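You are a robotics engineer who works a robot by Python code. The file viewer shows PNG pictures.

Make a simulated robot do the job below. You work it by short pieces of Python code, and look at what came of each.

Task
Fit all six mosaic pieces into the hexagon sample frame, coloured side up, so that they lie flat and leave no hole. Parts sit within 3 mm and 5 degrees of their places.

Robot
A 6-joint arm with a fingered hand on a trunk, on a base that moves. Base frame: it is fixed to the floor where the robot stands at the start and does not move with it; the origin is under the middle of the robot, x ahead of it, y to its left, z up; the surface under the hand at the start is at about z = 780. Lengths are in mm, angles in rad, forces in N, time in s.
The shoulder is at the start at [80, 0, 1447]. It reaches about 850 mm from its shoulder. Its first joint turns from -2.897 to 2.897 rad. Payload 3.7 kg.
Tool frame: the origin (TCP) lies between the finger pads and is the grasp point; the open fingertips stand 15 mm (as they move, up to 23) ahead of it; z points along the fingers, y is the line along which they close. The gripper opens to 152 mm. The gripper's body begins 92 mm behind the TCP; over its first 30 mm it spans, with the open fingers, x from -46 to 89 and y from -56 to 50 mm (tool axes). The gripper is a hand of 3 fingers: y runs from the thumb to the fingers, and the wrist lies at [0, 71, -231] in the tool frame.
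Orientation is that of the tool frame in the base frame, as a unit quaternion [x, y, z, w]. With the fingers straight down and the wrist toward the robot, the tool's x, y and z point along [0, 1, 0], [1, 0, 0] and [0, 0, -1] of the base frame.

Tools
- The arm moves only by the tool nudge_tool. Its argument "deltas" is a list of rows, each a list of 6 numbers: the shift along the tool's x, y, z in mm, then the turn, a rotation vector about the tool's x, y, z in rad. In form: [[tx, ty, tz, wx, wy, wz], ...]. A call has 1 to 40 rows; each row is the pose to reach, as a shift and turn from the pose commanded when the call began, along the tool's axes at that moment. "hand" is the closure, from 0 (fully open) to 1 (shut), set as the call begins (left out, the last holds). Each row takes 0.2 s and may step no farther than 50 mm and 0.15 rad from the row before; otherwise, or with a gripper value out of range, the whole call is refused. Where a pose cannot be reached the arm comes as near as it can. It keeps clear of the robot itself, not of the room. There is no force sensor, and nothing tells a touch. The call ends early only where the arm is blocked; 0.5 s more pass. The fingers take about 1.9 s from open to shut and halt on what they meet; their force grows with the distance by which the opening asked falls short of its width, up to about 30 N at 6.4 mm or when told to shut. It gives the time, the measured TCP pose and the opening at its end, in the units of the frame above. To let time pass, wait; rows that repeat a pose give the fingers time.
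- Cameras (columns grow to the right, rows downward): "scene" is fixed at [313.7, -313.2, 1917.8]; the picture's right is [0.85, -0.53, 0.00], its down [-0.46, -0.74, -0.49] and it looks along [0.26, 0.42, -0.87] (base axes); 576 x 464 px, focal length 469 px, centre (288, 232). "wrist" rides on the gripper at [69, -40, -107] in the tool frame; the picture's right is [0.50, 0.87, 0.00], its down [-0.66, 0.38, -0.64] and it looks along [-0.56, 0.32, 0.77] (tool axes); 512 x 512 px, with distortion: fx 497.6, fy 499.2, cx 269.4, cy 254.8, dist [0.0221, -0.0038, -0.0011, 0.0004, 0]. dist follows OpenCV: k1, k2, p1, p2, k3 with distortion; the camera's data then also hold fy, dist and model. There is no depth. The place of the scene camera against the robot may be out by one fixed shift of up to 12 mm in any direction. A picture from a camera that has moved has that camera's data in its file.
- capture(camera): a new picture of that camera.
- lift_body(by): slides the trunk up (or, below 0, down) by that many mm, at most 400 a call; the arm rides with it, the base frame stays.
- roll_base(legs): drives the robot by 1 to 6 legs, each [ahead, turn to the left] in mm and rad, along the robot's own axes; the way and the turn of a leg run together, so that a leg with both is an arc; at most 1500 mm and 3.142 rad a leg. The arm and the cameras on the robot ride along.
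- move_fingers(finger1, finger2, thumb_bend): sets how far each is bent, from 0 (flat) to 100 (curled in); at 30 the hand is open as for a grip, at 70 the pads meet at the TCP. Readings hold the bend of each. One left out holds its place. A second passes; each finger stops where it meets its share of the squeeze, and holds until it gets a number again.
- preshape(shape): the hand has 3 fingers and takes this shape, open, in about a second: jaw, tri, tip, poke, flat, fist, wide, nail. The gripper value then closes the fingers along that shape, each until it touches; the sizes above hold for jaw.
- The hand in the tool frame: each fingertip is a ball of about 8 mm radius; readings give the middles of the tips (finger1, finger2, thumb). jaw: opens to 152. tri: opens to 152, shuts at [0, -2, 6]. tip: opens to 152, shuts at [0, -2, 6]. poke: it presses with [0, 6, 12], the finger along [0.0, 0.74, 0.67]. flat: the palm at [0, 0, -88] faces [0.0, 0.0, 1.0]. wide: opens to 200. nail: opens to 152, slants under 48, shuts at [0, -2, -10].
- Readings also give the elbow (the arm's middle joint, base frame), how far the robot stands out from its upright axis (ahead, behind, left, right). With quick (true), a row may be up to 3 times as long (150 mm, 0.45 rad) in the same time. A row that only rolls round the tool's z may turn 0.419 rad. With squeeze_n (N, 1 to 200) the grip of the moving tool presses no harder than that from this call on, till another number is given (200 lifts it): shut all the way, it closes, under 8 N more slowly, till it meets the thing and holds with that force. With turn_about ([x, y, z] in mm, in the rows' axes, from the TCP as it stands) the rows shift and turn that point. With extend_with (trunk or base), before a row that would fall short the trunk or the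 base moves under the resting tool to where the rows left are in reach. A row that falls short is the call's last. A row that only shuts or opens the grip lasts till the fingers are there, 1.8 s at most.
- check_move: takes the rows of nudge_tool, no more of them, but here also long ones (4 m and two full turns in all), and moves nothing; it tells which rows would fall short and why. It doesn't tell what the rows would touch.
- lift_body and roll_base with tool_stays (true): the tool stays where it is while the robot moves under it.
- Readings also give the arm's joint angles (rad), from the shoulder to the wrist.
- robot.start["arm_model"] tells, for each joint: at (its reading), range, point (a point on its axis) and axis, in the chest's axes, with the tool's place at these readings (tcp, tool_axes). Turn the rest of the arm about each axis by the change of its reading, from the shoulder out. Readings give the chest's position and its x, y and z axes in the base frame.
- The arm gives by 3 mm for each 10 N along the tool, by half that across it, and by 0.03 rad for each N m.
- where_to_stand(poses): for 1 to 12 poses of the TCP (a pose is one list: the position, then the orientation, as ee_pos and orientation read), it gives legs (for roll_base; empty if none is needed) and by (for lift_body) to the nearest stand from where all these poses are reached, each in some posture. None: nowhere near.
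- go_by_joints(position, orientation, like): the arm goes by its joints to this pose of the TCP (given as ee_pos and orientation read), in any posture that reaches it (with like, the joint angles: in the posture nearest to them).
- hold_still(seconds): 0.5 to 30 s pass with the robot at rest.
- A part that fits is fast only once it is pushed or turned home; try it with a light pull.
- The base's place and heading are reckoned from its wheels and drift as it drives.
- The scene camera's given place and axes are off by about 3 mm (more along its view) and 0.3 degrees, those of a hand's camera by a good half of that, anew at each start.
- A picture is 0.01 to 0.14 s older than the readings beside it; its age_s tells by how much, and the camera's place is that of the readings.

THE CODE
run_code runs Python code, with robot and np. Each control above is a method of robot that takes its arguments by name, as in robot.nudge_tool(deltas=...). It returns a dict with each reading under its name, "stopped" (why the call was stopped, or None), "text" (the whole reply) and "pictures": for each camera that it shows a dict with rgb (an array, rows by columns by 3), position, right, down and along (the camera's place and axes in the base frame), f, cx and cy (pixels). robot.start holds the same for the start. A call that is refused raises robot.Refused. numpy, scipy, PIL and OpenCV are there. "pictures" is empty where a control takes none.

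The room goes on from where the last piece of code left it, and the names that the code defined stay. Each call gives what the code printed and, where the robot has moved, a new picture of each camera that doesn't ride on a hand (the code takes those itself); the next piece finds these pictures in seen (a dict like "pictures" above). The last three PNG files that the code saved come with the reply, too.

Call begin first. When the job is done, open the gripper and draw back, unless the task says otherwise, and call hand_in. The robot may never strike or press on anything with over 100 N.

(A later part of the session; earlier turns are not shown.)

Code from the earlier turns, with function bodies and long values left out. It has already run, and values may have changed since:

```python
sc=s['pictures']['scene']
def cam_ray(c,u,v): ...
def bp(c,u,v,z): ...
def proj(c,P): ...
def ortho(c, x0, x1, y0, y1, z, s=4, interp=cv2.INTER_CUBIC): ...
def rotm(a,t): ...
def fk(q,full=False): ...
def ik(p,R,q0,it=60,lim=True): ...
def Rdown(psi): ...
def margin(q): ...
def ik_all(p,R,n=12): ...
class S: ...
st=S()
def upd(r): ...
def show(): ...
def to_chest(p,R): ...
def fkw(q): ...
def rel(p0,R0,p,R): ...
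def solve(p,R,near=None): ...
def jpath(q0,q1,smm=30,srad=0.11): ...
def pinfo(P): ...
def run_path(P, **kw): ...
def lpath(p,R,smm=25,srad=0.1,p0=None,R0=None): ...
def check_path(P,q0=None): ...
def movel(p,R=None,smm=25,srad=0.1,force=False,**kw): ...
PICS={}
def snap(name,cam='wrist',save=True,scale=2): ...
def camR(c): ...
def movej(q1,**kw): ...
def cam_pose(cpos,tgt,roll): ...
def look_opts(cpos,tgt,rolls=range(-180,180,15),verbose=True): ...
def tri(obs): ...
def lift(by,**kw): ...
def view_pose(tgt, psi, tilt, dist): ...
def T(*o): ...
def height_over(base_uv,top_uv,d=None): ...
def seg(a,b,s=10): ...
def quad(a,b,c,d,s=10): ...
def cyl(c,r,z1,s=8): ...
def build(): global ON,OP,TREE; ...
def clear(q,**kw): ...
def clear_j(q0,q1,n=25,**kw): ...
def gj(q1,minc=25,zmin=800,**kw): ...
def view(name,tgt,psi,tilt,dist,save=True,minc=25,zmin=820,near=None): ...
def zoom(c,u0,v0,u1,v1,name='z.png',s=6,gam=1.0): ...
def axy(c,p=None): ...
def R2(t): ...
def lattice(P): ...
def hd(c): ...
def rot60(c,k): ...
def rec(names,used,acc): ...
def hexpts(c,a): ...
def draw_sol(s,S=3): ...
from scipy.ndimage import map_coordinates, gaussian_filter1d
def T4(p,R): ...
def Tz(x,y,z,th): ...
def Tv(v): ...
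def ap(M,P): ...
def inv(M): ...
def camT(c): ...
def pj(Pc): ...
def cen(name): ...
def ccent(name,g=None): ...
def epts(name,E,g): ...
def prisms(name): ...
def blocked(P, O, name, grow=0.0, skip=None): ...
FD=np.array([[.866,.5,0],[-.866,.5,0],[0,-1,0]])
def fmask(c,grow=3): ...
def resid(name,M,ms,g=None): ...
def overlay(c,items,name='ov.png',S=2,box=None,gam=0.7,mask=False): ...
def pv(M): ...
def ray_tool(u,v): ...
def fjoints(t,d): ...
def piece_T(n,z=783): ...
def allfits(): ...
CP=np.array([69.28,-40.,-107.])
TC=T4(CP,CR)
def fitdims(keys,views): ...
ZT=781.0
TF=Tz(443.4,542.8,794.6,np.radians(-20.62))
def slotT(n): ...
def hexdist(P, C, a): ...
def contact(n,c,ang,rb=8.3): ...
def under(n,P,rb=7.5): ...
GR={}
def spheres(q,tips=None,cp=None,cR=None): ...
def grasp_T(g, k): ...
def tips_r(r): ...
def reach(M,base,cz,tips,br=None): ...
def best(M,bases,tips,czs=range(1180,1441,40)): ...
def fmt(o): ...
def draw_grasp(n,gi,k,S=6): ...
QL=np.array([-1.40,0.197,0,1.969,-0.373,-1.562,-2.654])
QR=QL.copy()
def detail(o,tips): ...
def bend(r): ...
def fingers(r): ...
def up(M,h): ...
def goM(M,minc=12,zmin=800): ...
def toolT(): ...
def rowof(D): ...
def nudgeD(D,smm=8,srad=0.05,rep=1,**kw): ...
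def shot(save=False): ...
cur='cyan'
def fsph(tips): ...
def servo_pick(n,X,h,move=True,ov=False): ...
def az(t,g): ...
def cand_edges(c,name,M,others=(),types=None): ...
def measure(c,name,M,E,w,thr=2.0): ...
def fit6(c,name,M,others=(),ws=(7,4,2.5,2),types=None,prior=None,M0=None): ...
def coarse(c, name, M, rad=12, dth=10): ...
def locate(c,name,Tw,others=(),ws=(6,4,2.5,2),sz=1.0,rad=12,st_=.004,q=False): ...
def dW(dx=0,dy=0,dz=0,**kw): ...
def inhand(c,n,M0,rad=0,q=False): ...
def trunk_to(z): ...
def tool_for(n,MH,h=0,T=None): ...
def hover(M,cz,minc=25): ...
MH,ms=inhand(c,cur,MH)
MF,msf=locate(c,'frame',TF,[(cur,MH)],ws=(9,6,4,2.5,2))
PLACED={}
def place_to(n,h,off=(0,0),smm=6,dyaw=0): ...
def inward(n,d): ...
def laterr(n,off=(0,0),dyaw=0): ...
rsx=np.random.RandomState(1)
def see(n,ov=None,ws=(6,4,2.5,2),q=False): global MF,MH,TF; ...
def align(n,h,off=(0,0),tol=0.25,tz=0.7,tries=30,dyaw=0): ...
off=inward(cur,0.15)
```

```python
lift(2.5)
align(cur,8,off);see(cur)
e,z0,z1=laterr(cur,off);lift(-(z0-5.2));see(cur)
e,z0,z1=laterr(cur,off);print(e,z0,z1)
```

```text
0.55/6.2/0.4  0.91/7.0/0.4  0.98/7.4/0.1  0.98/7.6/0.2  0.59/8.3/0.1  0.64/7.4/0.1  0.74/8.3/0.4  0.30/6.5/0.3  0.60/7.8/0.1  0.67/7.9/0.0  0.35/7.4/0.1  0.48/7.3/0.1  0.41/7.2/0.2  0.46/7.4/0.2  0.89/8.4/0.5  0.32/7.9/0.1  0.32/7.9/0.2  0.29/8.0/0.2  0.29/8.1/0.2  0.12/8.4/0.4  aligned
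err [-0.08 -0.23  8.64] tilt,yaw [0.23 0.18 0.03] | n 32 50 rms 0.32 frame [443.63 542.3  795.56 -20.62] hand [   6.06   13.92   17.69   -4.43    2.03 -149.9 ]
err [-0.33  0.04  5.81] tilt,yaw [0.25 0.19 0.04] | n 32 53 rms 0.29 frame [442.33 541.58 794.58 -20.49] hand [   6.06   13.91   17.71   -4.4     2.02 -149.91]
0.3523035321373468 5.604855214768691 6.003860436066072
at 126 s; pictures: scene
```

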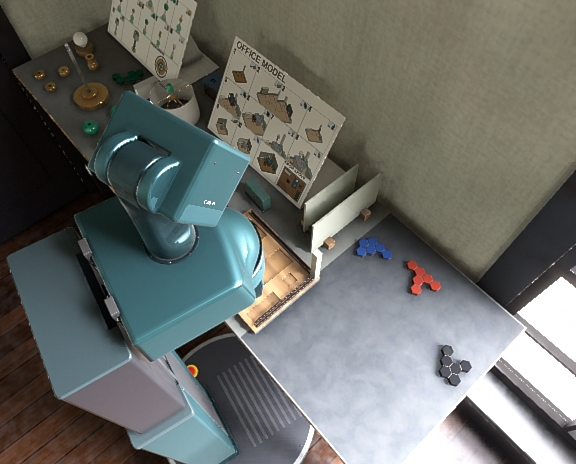

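```python
def radii(): return (st.tips*FD).sum(1)
r0=radii();fingers(r0+5);upd(robot.hold_still(seconds=0.5))
def landed(n,ov='ov.png',M0=None):
    global MF
    c=shot();MFg=inv(camT(c))@TF
    M=coarse(c,n,MFg@slotT(n),8,8) if M0 is None else M0
    oth=[(k,MFg@P) for k,P in PLACED.items() if k!=n]
    M,ms,rms=fit6(c,n,M,oth,ws=(7,5,3,2,2),prior=np.array([5,5,5,.1,.1,.1]))
    MF,msf=locate(c,'frame',TF,oth+[(n,M)],q=True)
    W=inv(MF)@M;print(n,'err',(W[:3,3]-slotT(n)[:3,3]).round(2),'tilt,yaw',pv(inv(slotT(n))@W)[3:],'n',len(ms[0]),'rms %.2f'%rms,'cell z',ap(W,ccent(n))[:,2].round(1))
    if ov: overlay(c,[(n,M,ms),('frame',MF,msf)],ov)
    return W
W=landed(cur)
```

```text
radii [28.3 51.6 44.9] asked [27.4 51.3 43.5] z [6.6 6.1 6.6]
cyan err [-0.04  0.03  0.08] tilt,yaw [-0.21  0.08  0.32] n 38 rms 0.27 cell z [0.1 0.1 0.  0.  0.1 0.1]
at 128 s; pictures: scene, ov.png
```

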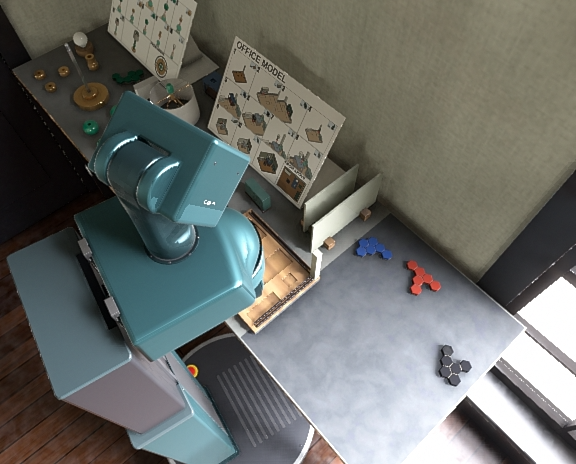

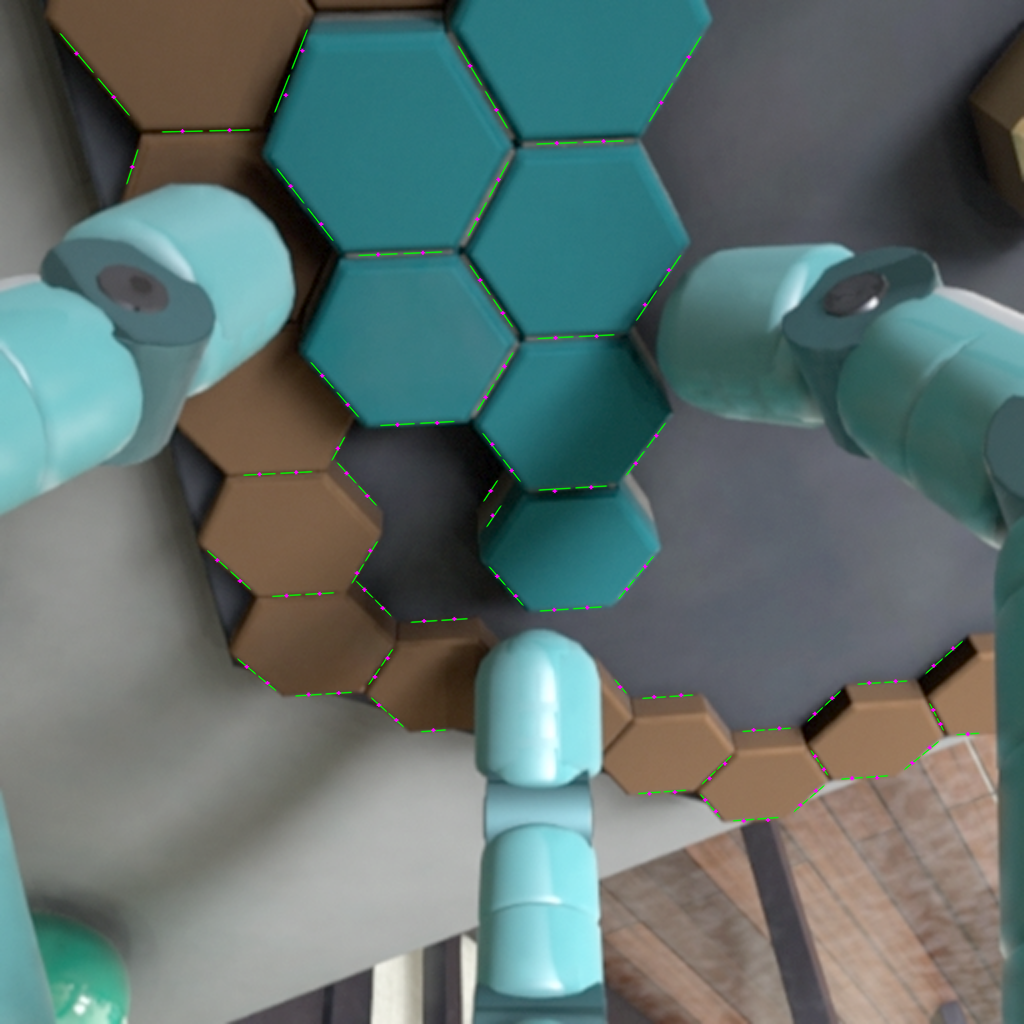

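```python
PLACED['cyan']=slotT('cyan')@Tz(0,0,0,np.radians(0.3))
TF=Tz(442.7,542.2,794.6,np.radians(-20.56))
lift(20);trunk_to(1470);gj(QL);gj(QR,45)
ZG=12.5
cur='blue';GX,GRr=grasp_T(GR[cur][5],1)
fingers(GRr+5)
# wrist change from one side to the other, over the free table
QM=np.array([0.55,0.30,0,1.55,0,-1.95,0]);QRB=QR*np.array([1,1,1,1,-1,1,-1]);QRB[0]=0.55
def tiltmax(q0,q1): return max(np.degrees(np.arccos(-fk(q0+(q1-q0)*t)[1][2,2])) for t in np.linspace(0,1,30)).round()
Mg=piece_T(cur,ZT)@GX
o=reach(up(Mg,50),st.base,1420,st.tips);print(fmt(o),o['q'],detail(o,st.tips))
QB=o['q'].copy();QB[0]=0.55
print(clear_j(st.q,QM),tiltmax(st.q,QM),clear_j(QM,QB),tiltmax(QM,QB),fkw(QM)[0],fkw(QB)[0],clear_j(QB,o['q']))
o0=reach(Mg,st.base,1420,st.tips);print(fmt(o0),detail(o0,st.tips))
```

```text
clear (np.float64(163.5), 'tip', np.str_('chair')) zmin 1005.1
clear (np.float64(87.5), 'finger', np.str_('backwall')) zmin 1011.5
radii [48.4 30.6 51.7] asked [51.6 25.6 51.6] z [7.  6.6 5.7]
rp  -88 m 0.36 el 1.08 cl  32 cz 1420 base [306.1, 1.7, -0.0] [ 0.013  0.448  0.     1.075  0.687 -1.651  1.401] upper:post 123 fore:backwall 70 wrist:wall1 70 palm:wall1 59 cam:backwall 32 finger:wall1 21 tip:wall1 37
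((np.float64(124.4), 'tip', np.str_('backwall')), np.float64(918.1)) 41.0 ((np.float64(86.2), 'cam', np.str_('backwall')), np.float64(881.5)) 34.0 [ 783.97  -246.215  960.905] [ 785.865 -165.669  898.052] ((np.float64(30.3), 'finger', np.str_('wall1')), np.float64(882.0))
rp  -88 m 0.55 el 0.75 cl  32 cz 1420 base [306.1, 1.7, -0.0] upper:post 131 fore:backwall 70 wrist:wall1 53 palm:wall1 51 cam:backwall 32 finger:wall1 21 tip:wall1 37
at 142 s; pictures: scene
```

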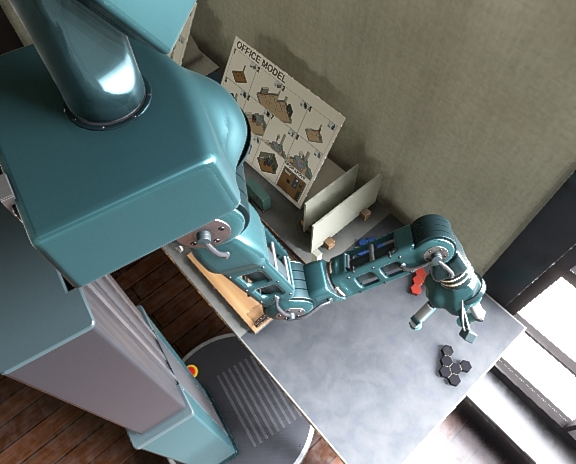

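```python
w2=PICS['w2'];w1=PICS['w1']
print('panel foot',bp(w2,778/2,748/2,783).round(),bp(w2,1020/2,622/2,783).round(),bp(w1,870/2,720/2,783).round(),'block',tri([(w2,(865/2,710/2)),(w1,(635/2,903/2))]).round())
print('panel top',tri([(w2,(822/2,1020/2)),(sc,(381,174))]).round())
QM=np.array([0.55,0.62,0,0.85,0,-1.95,0]);print(fkw(QM)[0])
gj(QM);gj(QB);gj(o['q'],20);show()
c=shot();M,ms=locate(c,cur,piece_T(cur,ZT));overlay(c,[(cur,M,ms)]);
```

```text
panel foot [921. 190. 783.] [786. 167. 783.] [692. 151. 783.] block [864. 155. 805.]
panel top [919. 183. 919.]
[ 781.881 -244.931  909.559]
clear (np.float64(109.5), 'finger', np.str_('backwall')) zmin 883.8
clear (np.float64(86.2), 'cam', np.str_('backwall')) zmin 871.6
clear (np.float64(30.4), 'finger', np.str_('wall1')) zmin 882.8
t 152.8 p [813.4  62.8 897.2] psi -80.1 z [ 0.002 -0.002 -1.   ] q [ 0.007  0.447  0.     1.075  0.684 -1.649  1.401] chest [ 306.5   -1.1 1468.6] base [306.1     1.7    -0.005] w 74.5 bend [47.0, 61.0, 47.0]
blue world [817.01  64.57 781.41  -0.09   0.05 -20.52] n 44 rms 0.36
at 153 s; pictures: scene, ov.png
```

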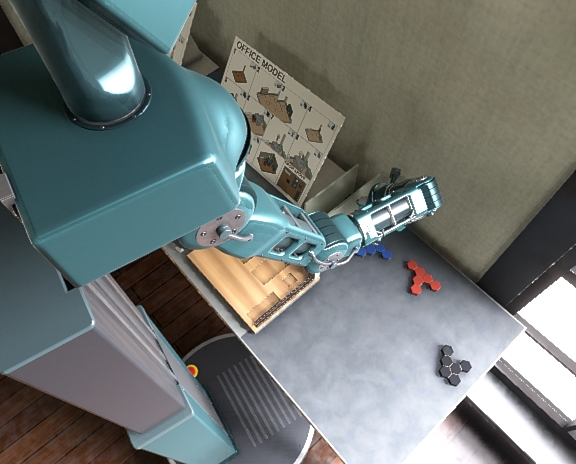

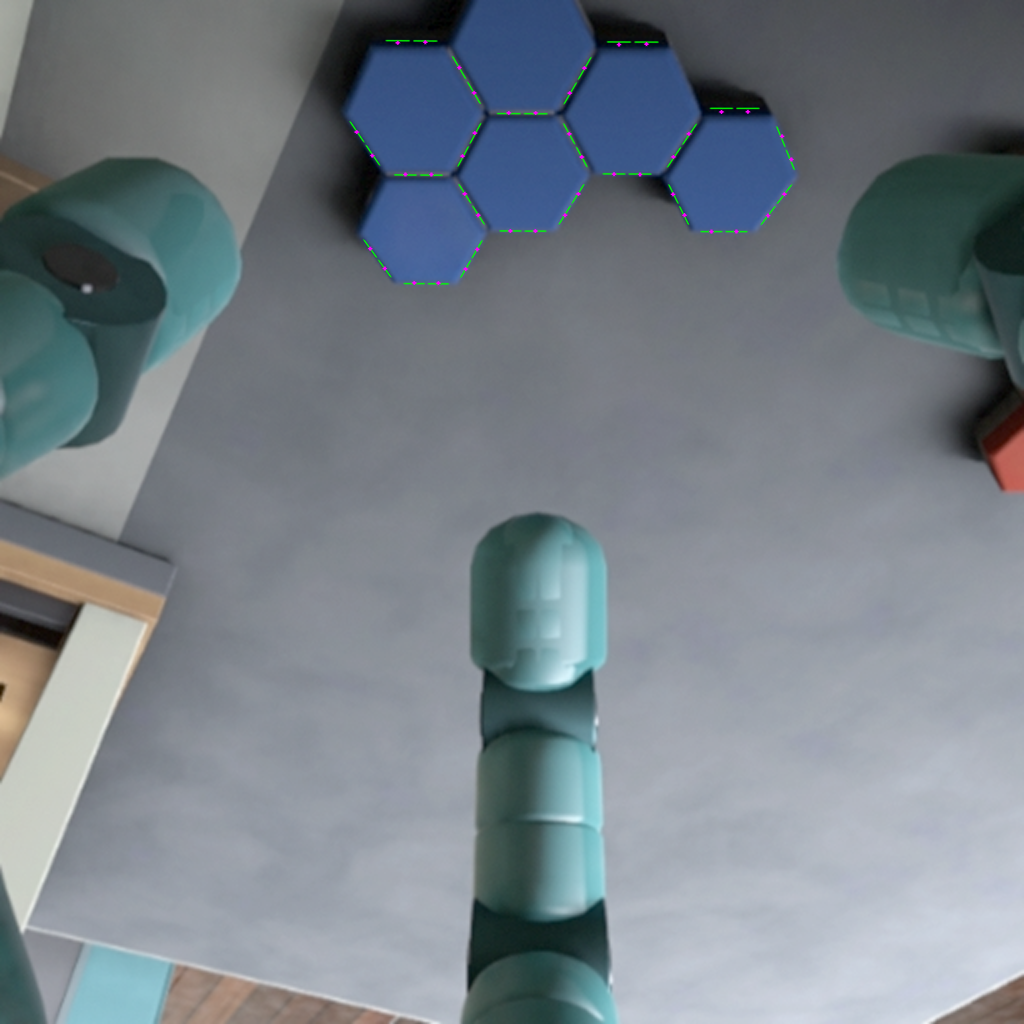

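```python
_measure=measure
def measure(c,name,M,E,w,thr=2.0):
    E2,Q,N,W=_measure(c,name,M,E,w,thr)
    if not E2: return E2,Q,N,W
    a=Q+N*2.5;L=map_coordinates(c['fl'].mean(2),[a[:,1],a[:,0]],order=1,mode='nearest')
    b=Q-N*2.5;Li=map_coordinates(c['fl'].mean(2),[b[:,1],b[:,0]],order=1,mode='nearest')
    keep=np.array([not((e[2]=='mid' and l<38) or (e[2] in('bot','rb') and li<25)) for e,l,li in zip(E2,L,Li)])
    return [e for e,k in zip(E2,keep) if k],Q[keep],N[keep],W[keep]
trunk_to(1420)
servo_pick(cur,GX,22);servo_pick(cur,GX,1);c,M,ms=servo_pick(cur,GX,0,False,True);show();print(radii(),clear(st.q))
```

```text
blue world [815.65  64.53 781.27   0.02   0.02 -20.54] n 35 rms 0.11
  tool off target (piece frame): [ 4.46  1.74 49.98] rot deg [-0.19 -0.01  0.29]
blue world [816.8   64.22 781.62   0.03  -0.17 -20.53] n 35 rms 0.16
  tool off target (piece frame): [ 0.28  0.5  21.12] rot deg [-0.33 -0.05  0.3 ]
blue world [816.68  65.   782.     0.18  -0.15 -20.55] n 34 rms 0.17
  tool off target (piece frame): [-0.47 -1.21  1.83] rot deg [ 0.2  -0.24 -0.18]
t 156.3 p [809.5  62.9 801. ] psi -80.8 z [ 0.005  0.006 -1.   ] q [ 0.014  0.482  0.     0.813  0.695 -1.47   1.255] chest [ 306.9   -1.  1421.5] base [306.1     1.7    -0.005] w 74.5 bend [47.0, 61.0, 47.0]
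[51.524 24.856 51.7  ] (np.float64(20.9), 'finger', np.str_('wall1'), np.float64(785.1))
at 156 s; pictures: scene, ov.png
```

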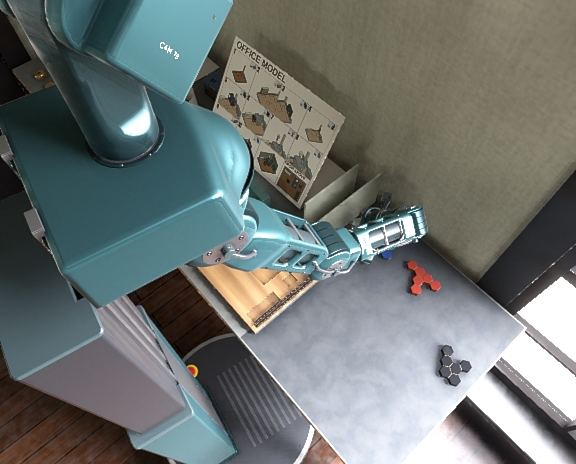

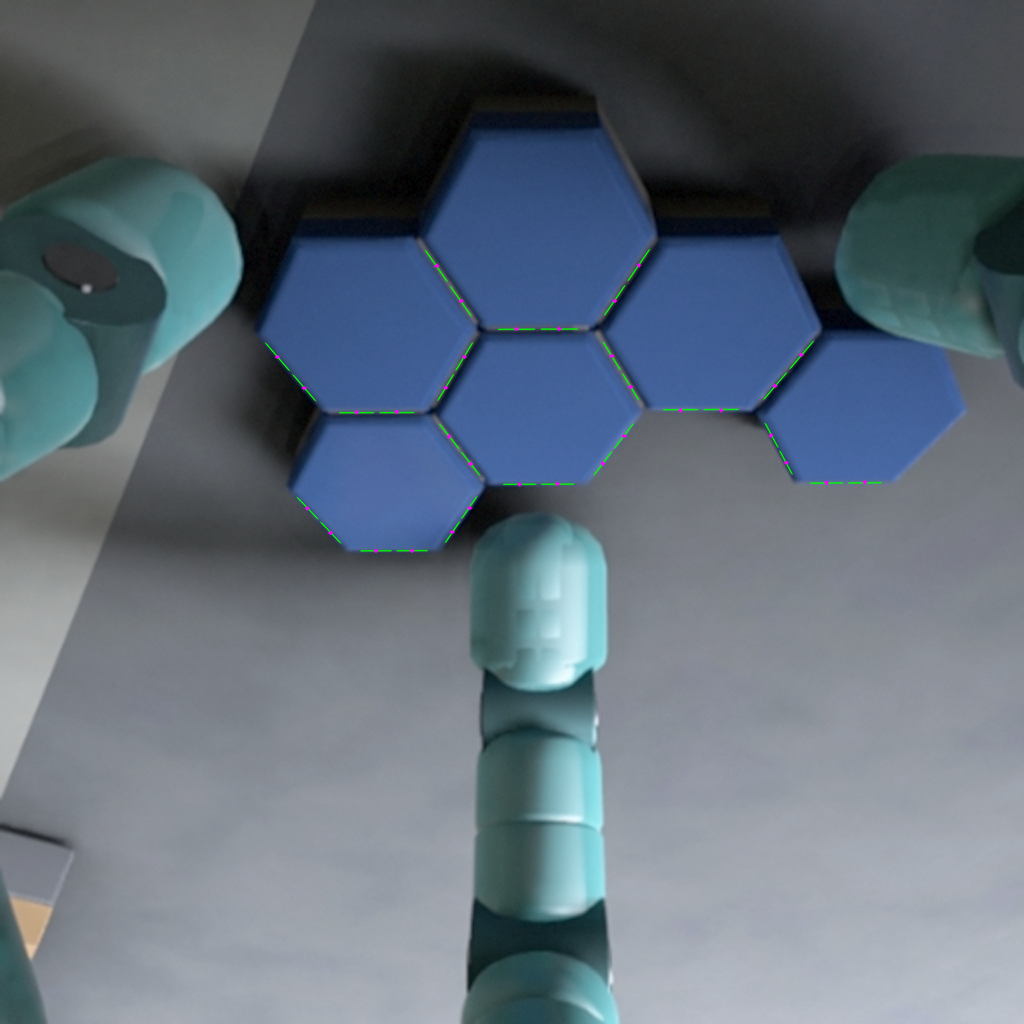

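```python
def trim_pick(n,X,tries=8,tol=0.7,tz=0.5):
    for i in range(tries):
        c=shot();M,ms=locate(c,n,piece_T(n,ZT),q=True,rad=5);now=inv(M)@inv(TC);e=now[:3,3]-X[:3,3]
        print(e.round(1),end=' ')
        if np.linalg.norm(e[:2])<tol and abs(e[2])<tz: print('ok');return M
        nudgeD(Tv(rowof(TC@M@X)*0.6))
    print('not ok');return M
MH=trim_pick(cur,GX)
fingers(GRr-0.5);c=shot();MH,ms=inhand(c,cur,MH,4)
fingers(GRr-[8,8,3.5]);upd(robot.hold_still(seconds=0.5));c=shot();MH,ms=inhand(c,cur,MH,6);overlay(c,[(cur,MH,ms)]);print(pv(GX));print('tips in piece',ap(inv(MH)@inv(TC),st.tips).round(1))
```

```text
[-0.5 -1.2  1.8] [-0.1 -0.2  0.8] [-0.5 -0.2  0.1] ok
radii [46.1 21.5 46.5] asked [46.1 20.1 46.1] z [7.2 5.1 7.4]
tool in piece [-6.42 -3.71 18.88  0.13 -0.37 30.15] n 31 rms 0.15 radii [46.1 21.5 46.5] [7.2 5.1 7.4]
radii [44.  19.9 45.3] asked [38.6 12.6 43.1] z [5.6 7.8 7.5]
tool in piece [-5.28 -2.92 18.63 -0.4  -0.39 29.44] n 28 rms 0.16 radii [44.  19.9 45.3] [5.6 7.8 7.5]
[-6.5  -3.75 18.5   0.    0.   30.  ]
tips in piece [[ 38.7  -3.2  12.7]
 [-15.3 -20.2  11. ]
 [-27.   36.8  11. ]]
at 160 s; pictures: scene, ov.png
```

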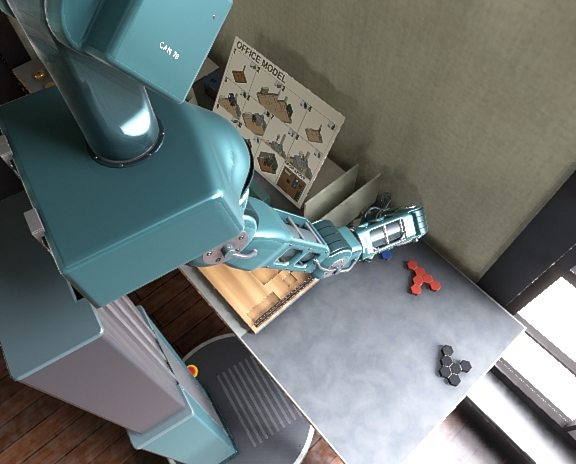

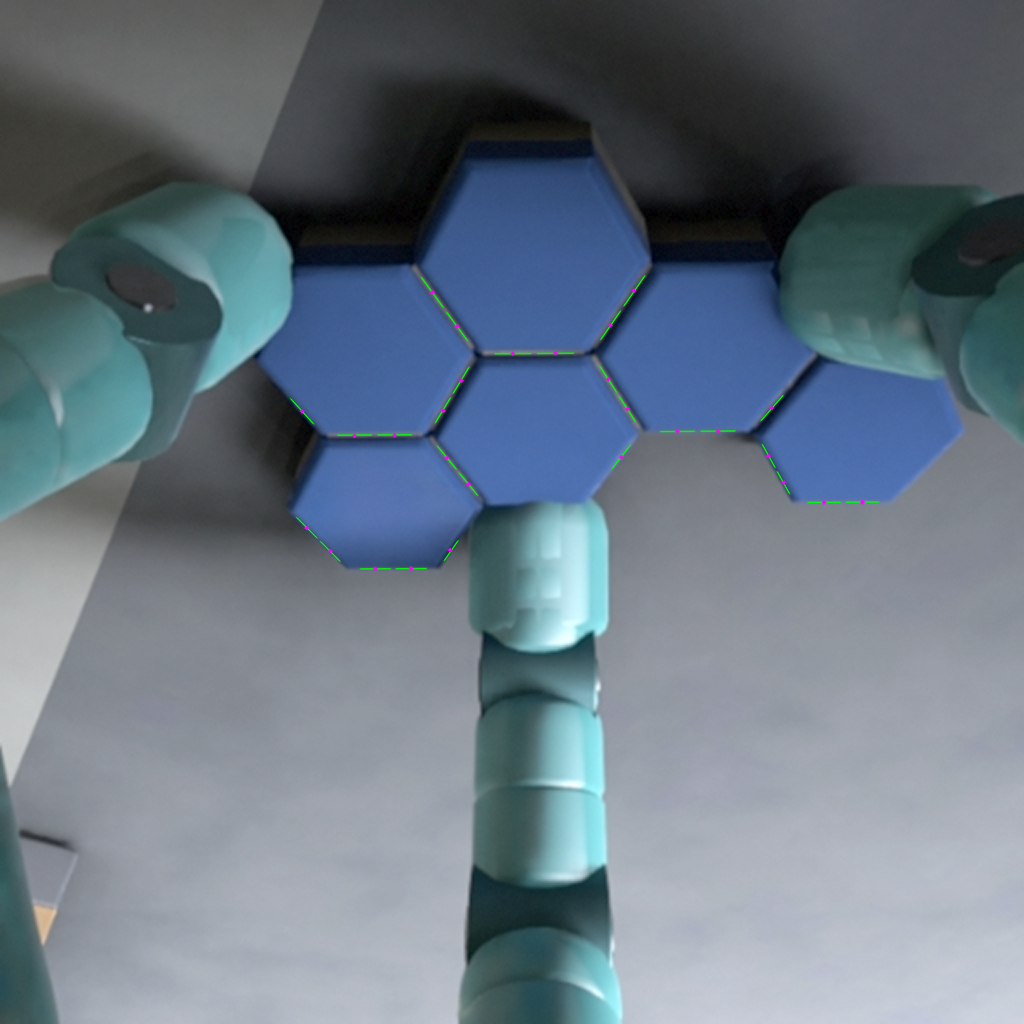

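```python
lift(8);c=shot();MH,ms=inhand(c,cur,MH,4)
upd(robot.hold_still(seconds=2));c=shot();MH,ms=inhand(c,cur,MH,4)
ok=abs((inv(MH)@inv(TC))[2,3]-18.6)<2.5
if ok:
    trunk_to(1470);c=shot();MH,ms=inhand(c,cur,MH,4)
overlay(c,[(cur,MH,ms)]);show()
```

```text
tool in piece [-5.1  -2.85 19.04 -1.59 -0.71 29.43] n 28 rms 0.20 radii [44.  19.9 45.3] [5.6 7.8 7.5]
tool in piece [-5.11 -2.88 19.01 -1.62 -0.72 29.43] n 28 rms 0.20 radii [44.  19.9 45.3] [5.6 7.8 7.5]
tool in piece [-5.08 -2.81 19.14 -1.6  -0.78 29.47] n 28 rms 0.23 radii [44.  19.9 45.3] [5.6 7.8 7.5]
t 164.1 p [809.6  63.6 847.4] psi -80.7 z [-0.     0.002 -1.   ] q [ 0.01   0.492  0.     0.796  0.693 -1.464  1.257] chest [ 308.2   -1.7 1468.7] base [306.1     1.7    -0.005] w 61.9 bend [51.0, 63.0, 52.0]
at 164 s; pictures: scene, ov.png
```

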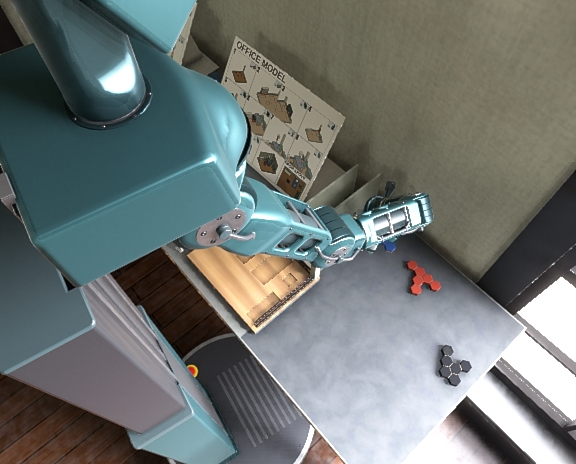

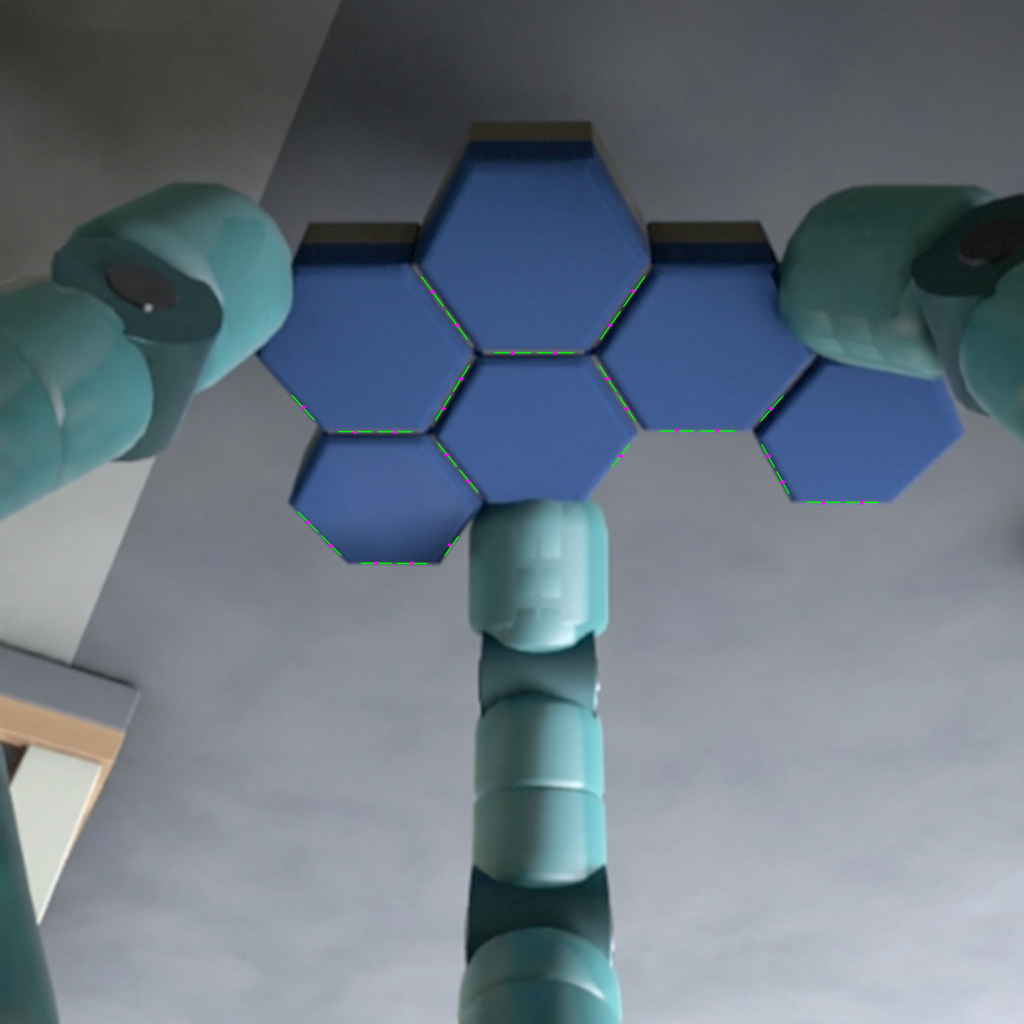

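```python
def gj(q1,minc=25,zmin=800,smm=22,srad=0.08,**kw):
    c,z=clear_j(st.q,q1);print('clear',c[0],c[1],c[2],'zmin',z)
    if c[0]<minc or z<zmin: raise Exception('too close')
    return run_path(jpath(st.q,q1,smm,srad),**kw)
def held(n,z0=None):
    global MH
    c=shot();old=inv(MH)@inv(TC);M,ms=inhand(c,n,MH,5);new=inv(M)@inv(TC)
    if len(ms[0])<15 or np.linalg.norm(new[:3,3]-old[:3,3])>2.5:
        overlay(c,[(n,M,ms)]);raise Exception('grip changed')
    MH=M
QA=QB*np.array([1,1,1,1,-1,1,-1])
gj(QB,15);held(cur);gj(QM);held(cur);gj(QA);held(cur);gj(QR);gj(QL,45);held(cur)
Mt=tool_for(cur,MH);o=best(Mt,[st.base],st.tips,range(1180,1441,20));print(fmt(o))
for cz in (1250,1300,1330):
    print([fmt(reach(up(Mt,h),st.base,cz,st.tips)) for h in (0,50)])
print('tips in piece',ap(inv(MH)@inv(TC),st.tips).round(1))
```

```text
clear 24.0 finger wall1 zmin 830.4
tool in piece [-5.17 -2.86 19.29 -1.58 -0.17 29.24] n 40 rms 0.27 radii [44.  19.9 45.3] [5.6 7.8 7.5]
clear 87.1 cam backwall zmin 871.4
tool in piece [-4.85 -2.48 19.63 -1.37 -0.05 29.51] n 28 rms 0.22 radii [44.  19.9 45.3] [5.6 7.8 7.5]
clear 139.2 fore backwall zmin 872.0
tool in piece [-4.67 -2.56 19.67 -1.65 -0.13 29.41] n 34 rms 0.15 radii [44.  19.9 45.3] [5.6 7.8 7.5]
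clear 170.0 fore backwall zmin 881.8
clear 87.8 finger backwall zmin 1011.3
tool in piece [-4.73 -2.64 19.88 -1.84  0.4  29.5 ] n 40 rms 0.21 radii [44.  19.8 45.3] [5.6 9.3 7.5]
rp  140 m 0.53 el 1.43 cl  60 cz 1220 base [306.1, 1.7, -0.0]
['rp  140 m 0.61 el 1.36 cl  60 cz 1250 base [306.1, 1.7, -0.0]', 'rp  140 m 0.48 el 1.47 cl 106 cz 1250 base [306.1, 1.7, -0.0]']
['rp  140 m 0.69 el 1.22 cl  60 cz 1300 base [306.1, 1.7, -0.0]', 'rp  140 m 0.61 el 1.36 cl 106 cz 1300 base [306.1, 1.7, -0.0]']
['rp  140 m 0.75 el 1.10 cl  60 cz 1330 base [306.1, 1.7, -0.0]', 'rp  140 m 0.65 el 1.28 cl 106 cz 1330 base [306.1, 1.7, -0.0]']
tips in piece [[ 39.1  -2.8  12.9]
 [-15.  -19.7  10.8]
 [-26.6  37.2  13.4]]
at 187 s; pictures: scene
```

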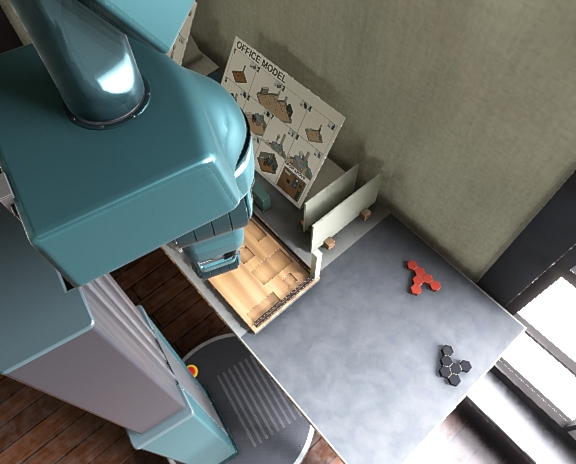

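```python
hover(up(Mt,40),1310)
see(cur,'ov0.png',ws=(9,6,4,2.5,2))
align(cur,17,(0,0),tol=0.25,tries=20);see(cur,'ov.png')
```

```text
rp  140 m 0.64 el 1.31 cl  96 cz 1310 base [306.1, 1.7, -0.0] upper:floorplate 172 fore:chair 177 wrist:minilamp 137 palm:minilamp 121 cam:minilamp 96 finger:chair 64 tip:chair 67
clear 156.2 tip chair zmin 995.1
err [-0.14 -1.61 43.39] tilt,yaw [-0.83  0.35  0.74] | n 40 106 rms 0.29 frame [442.66 542.54 794.84 -20.69] hand [-4.83 -2.86 19.52 -2.3   0.3  29.3 ]
1.91/42.9/1.1  0.38/15.0/0.2  0.88/17.4/0.1  0.92/17.2/0.1  0.41/16.8/0.1  0.38/16.7/0.1  0.34/17.2/0.3  0.63/17.4/0.1  0.78/17.0/0.1  0.74/16.8/0.1  0.28/17.6/0.1  0.18/17.1/0.3  aligned
err [-0.09  0.11 17.15] tilt,yaw [0.24 0.33 0.12] | n 40 100 rms 0.39 frame [442.36 542.57 793.97 -20.71] hand [-4.76 -2.8  19.66 -2.14  0.48 29.35]
at 198 s; pictures: scene, ov0.png, ov.png
```

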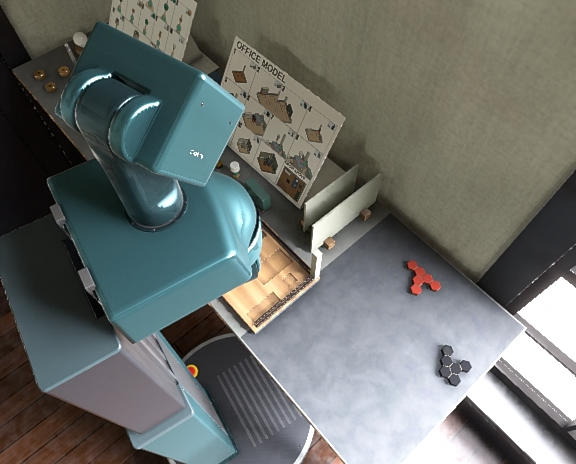

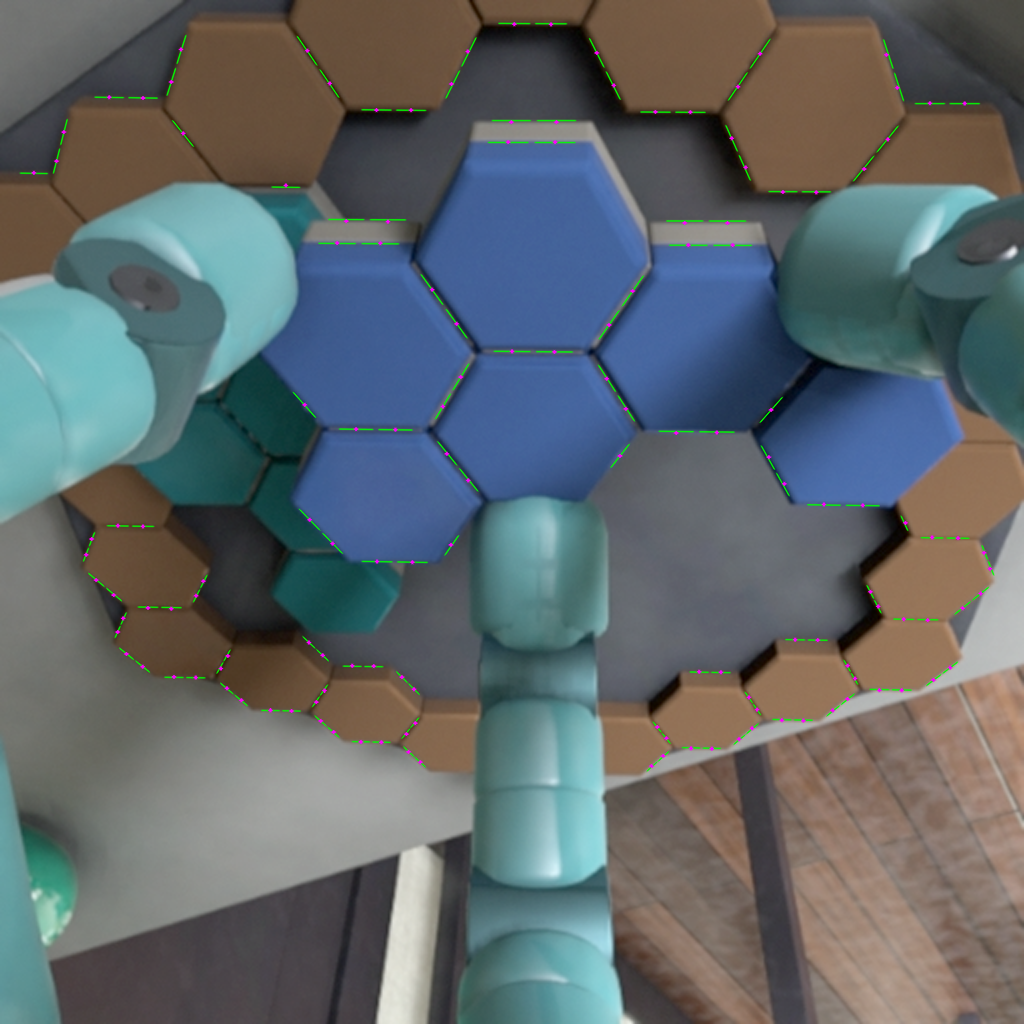

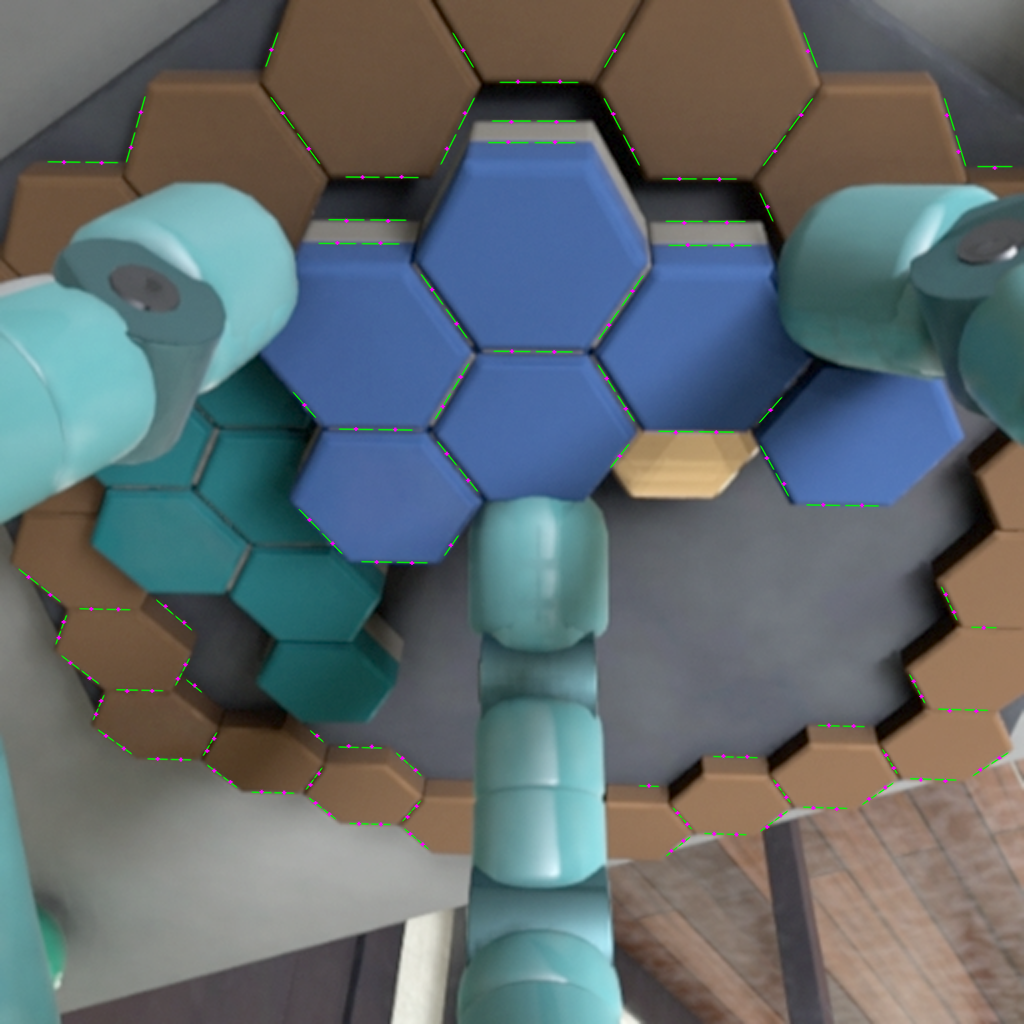

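```python
def descend(n,hs,off=(0,0),emax=0.6):
    for h in hs:
        e,z0,z1=laterr(n,off);zc=(inv(MF)@MH)[2,3]
        if e>emax: print('off by',e);return False
        lift(h-zc);see(n);zc=(inv(MF)@MH)[2,3]
        if zc-h>1.2: print('held up at',zc);return False
    return True
ok=descend(cur,[12,7.5,4.2,2.2]);see(cur,'ov.png');print(ok,'tips in frame',ap(inv(MF)@inv(TC),st.tips).round(1))
```

```text
err [-0.1   0.24 12.26] tilt,yaw [0.22 0.35 0.12] | n 40 97 rms 0.39 frame [442.62 541.77 795.43 -20.64] hand [-4.76 -2.8  19.68 -2.11  0.55 29.34]
err [-0.24  0.44  7.75] tilt,yaw [0.29 0.39 0.13] | n 40 98 rms 0.42 frame [442.49 542.11 795.69 -20.61] hand [-4.76 -2.8  19.7  -2.11  0.62 29.33]
err [-0.55  0.62  4.11] tilt,yaw [0.37 0.52 0.05] | n 40 100 rms 0.41 frame [442.73 541.69 794.3  -20.66] hand [-4.65 -2.69 19.95 -2.02  0.75 29.42]
off by 0.8502168560133334
err [-0.53  0.62  4.12] tilt,yaw [0.36 0.51 0.05] | n 40 100 rms 0.42 frame [442.72 541.7  794.3  -20.66] hand [-4.65 -2.69 19.95 -2.02  0.74 29.41]
False tips in frame [[ 75.2 -38.4  16.7]
 [ 33.6  -0.   15.2]
 [ 77.   38.4  17.7]]
at 200 s; pictures: scene, ov.png
```

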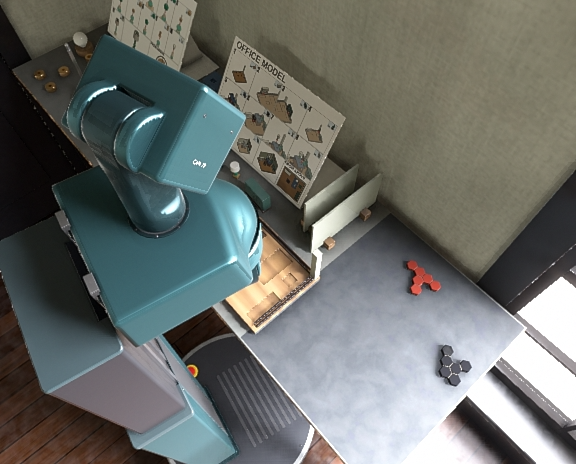

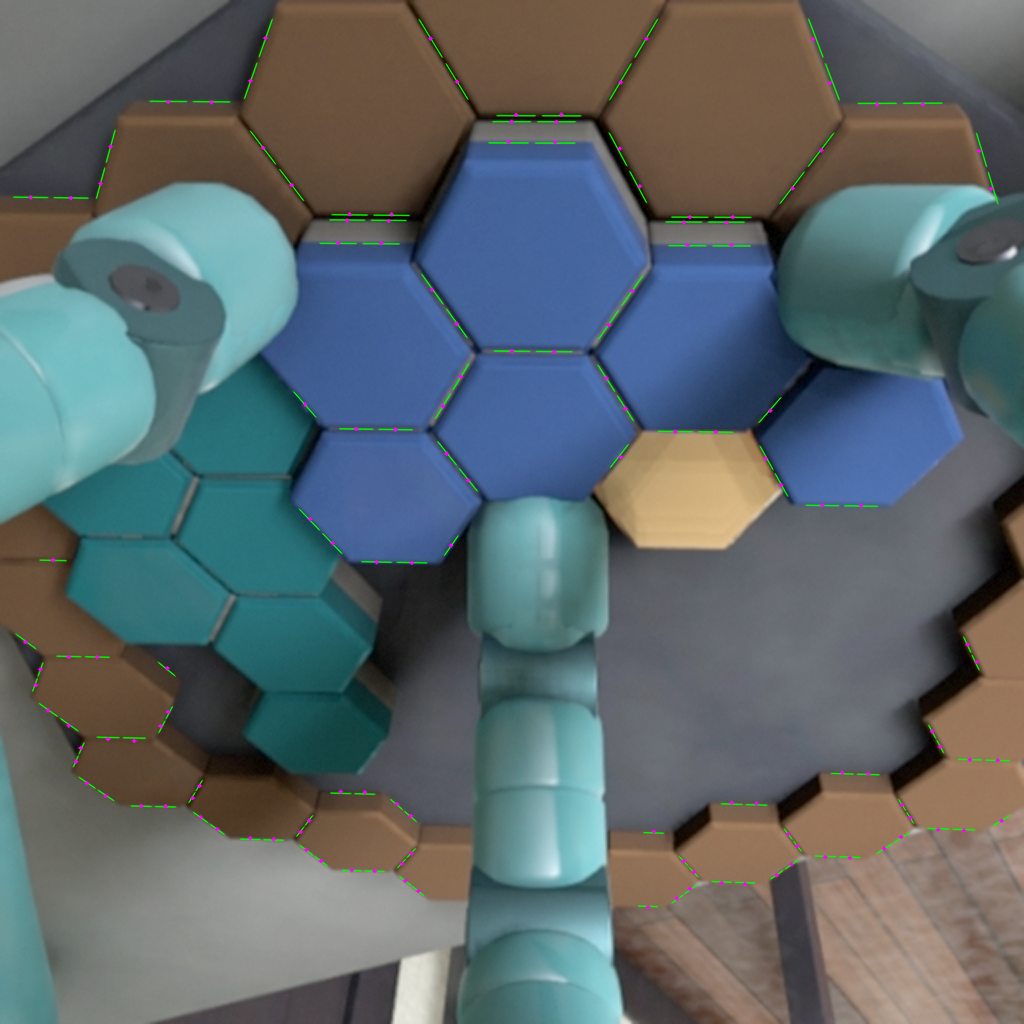

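```python
lift(-1.5);see(cur)
fingers(radii()+[4,3.5,4]);upd(robot.hold_still(seconds=0.5))
W=landed(cur)
```

```text
err [-0.85 -0.11  2.93] tilt,yaw [0.26 0.57 0.05] | n 40 99 rms 0.43 frame [443.08 542.66 795.01 -20.61] hand [-4.62 -2.63 20.06 -2.08  0.83 29.4 ]
radii [45.4 21.5 52.8] asked [48.  23.3 49.3] z [5.5 7.5 7.2]
blue err [-0.07  0.75  0.46] tilt,yaw [-0.05 -0.04 -0.12] n 35 rms 0.19 cell z [0.5 0.5 0.5 0.5 0.5 0.4]
at 202 s; pictures: scene, ov.png
```

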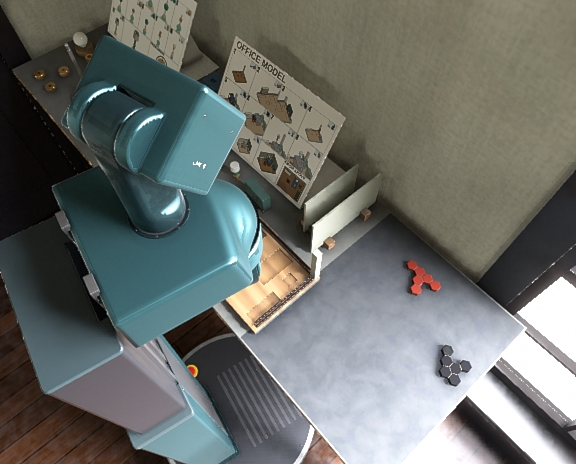

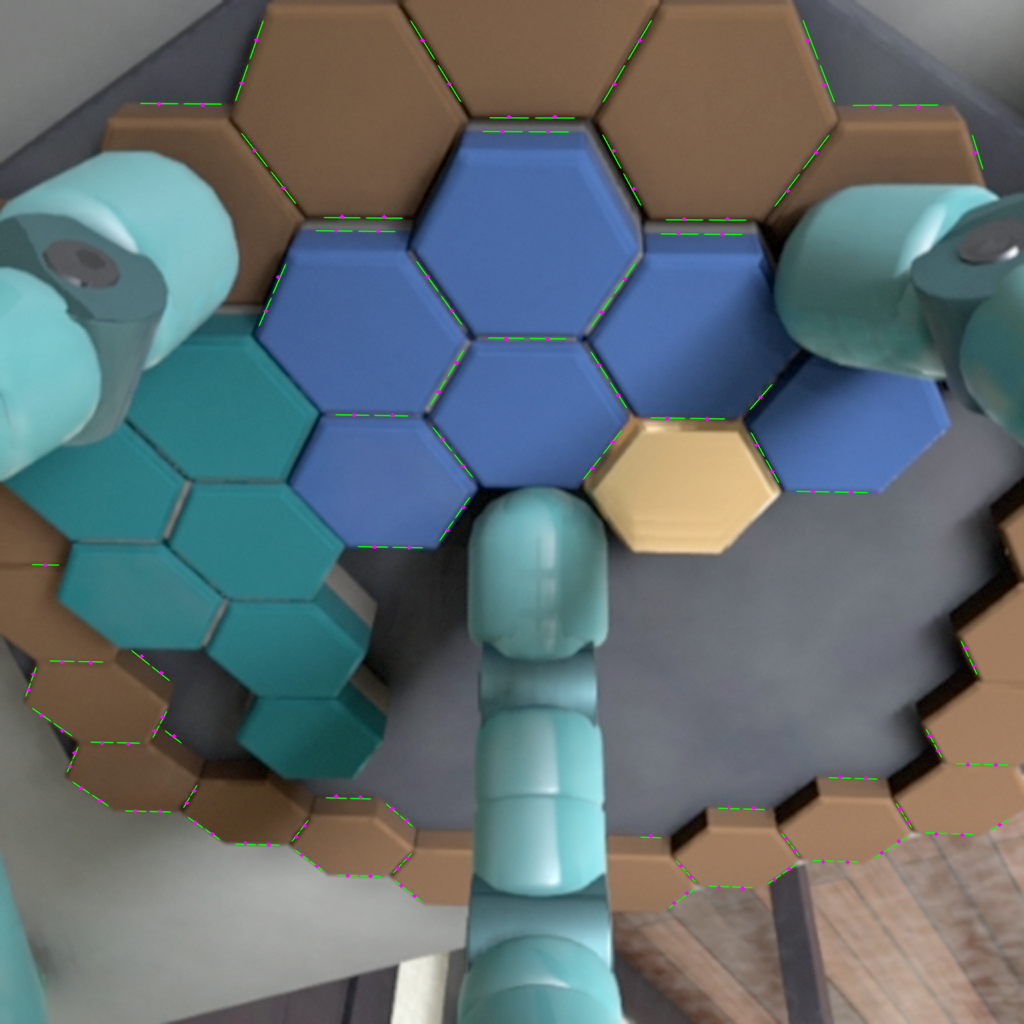

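```python
fingers([50,25,53]);lift(25)
PLACED['blue']=slotT('blue')@Tz(0,0,0,0)
def survey(names=None,ov='ov.png',c=None):
    global MF
    c=shot() if c is None else c;MFg=inv(camT(c))@TF
    MF,msf=locate(c,'frame',TF,[(k,MFg@P) for k,P in PLACED.items()],ws=(9,6,4,2.5,2))
    items=[('frame',MF,msf)];res={}
    for n in (names or list(PLACED)):
        oth=[(k,MF@P) for k,P in PLACED.items() if k!=n]+[('frame',MF)]
        M,ms,rms=fit6(c,n,MF@PLACED[n],oth,ws=(4,3,2,2),prior=np.array([3,3,3,.05,.05,.05]))
        Mc,msc,rmsc=fit6(c,n,MF@PLACED[n],oth,ws=(4,3,2,2),prior=np.array([3,3,.03,.0005,.0005,.05]))
        W=inv(MF)@M;Wc=inv(MF)@Mc;res[n]=Wc
        print('%-6s free'%n,(W[:3,3]-slotT(n)[:3,3]).round(2),pv(inv(slotT(n))@W)[3:],'rms %.2f'%rms,'| flat',(Wc[:2,3]-slotT(n)[:2,3]).round(2),'yaw',pv(inv(slotT(n))@Wc)[5],'n',len(msc[0]),'rms %.2f'%rmsc)
        items.append((n,Mc,msc))
    if ov: overlay(c,items,ov)
    return res
fingers([84,84,84]);lift(60)
view('s1',[443,542,800],205,12,270,save=False,near=st.q)
res=survey(c=PICS['s1'])
```

```text
radii [44.7 26.2 53.8] asked [50 25 53] z [6.2 7.3 5.6]
radii [66.9 54.1 66. ] asked [84 84 84] z [ 6.7 10.2  8. ]
s1 [-1.55  0.65  0.    1.07 -0.78 -1.48 -2.12] [501. 501. 917.]
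clear 50.8 tip chair zmin 879.5
frame world [442.45 543.92 794.94  -0.18  -0.38 -20.63] n 149 rms 0.21
cyan   free [0.12 0.19 0.3 ] [ 0.28 -0.12  0.54] rms 0.12 | flat [-0.02  0.34] yaw 0.56 n 45 rms 0.16
blue   free [0.04 0.37 0.83] [-1.71  0.73  0.53] rms 0.28 | flat [-0.28  0.71] yaw 0.05 n 44 rms 0.43
at 209 s; pictures: scene, ov.png
```

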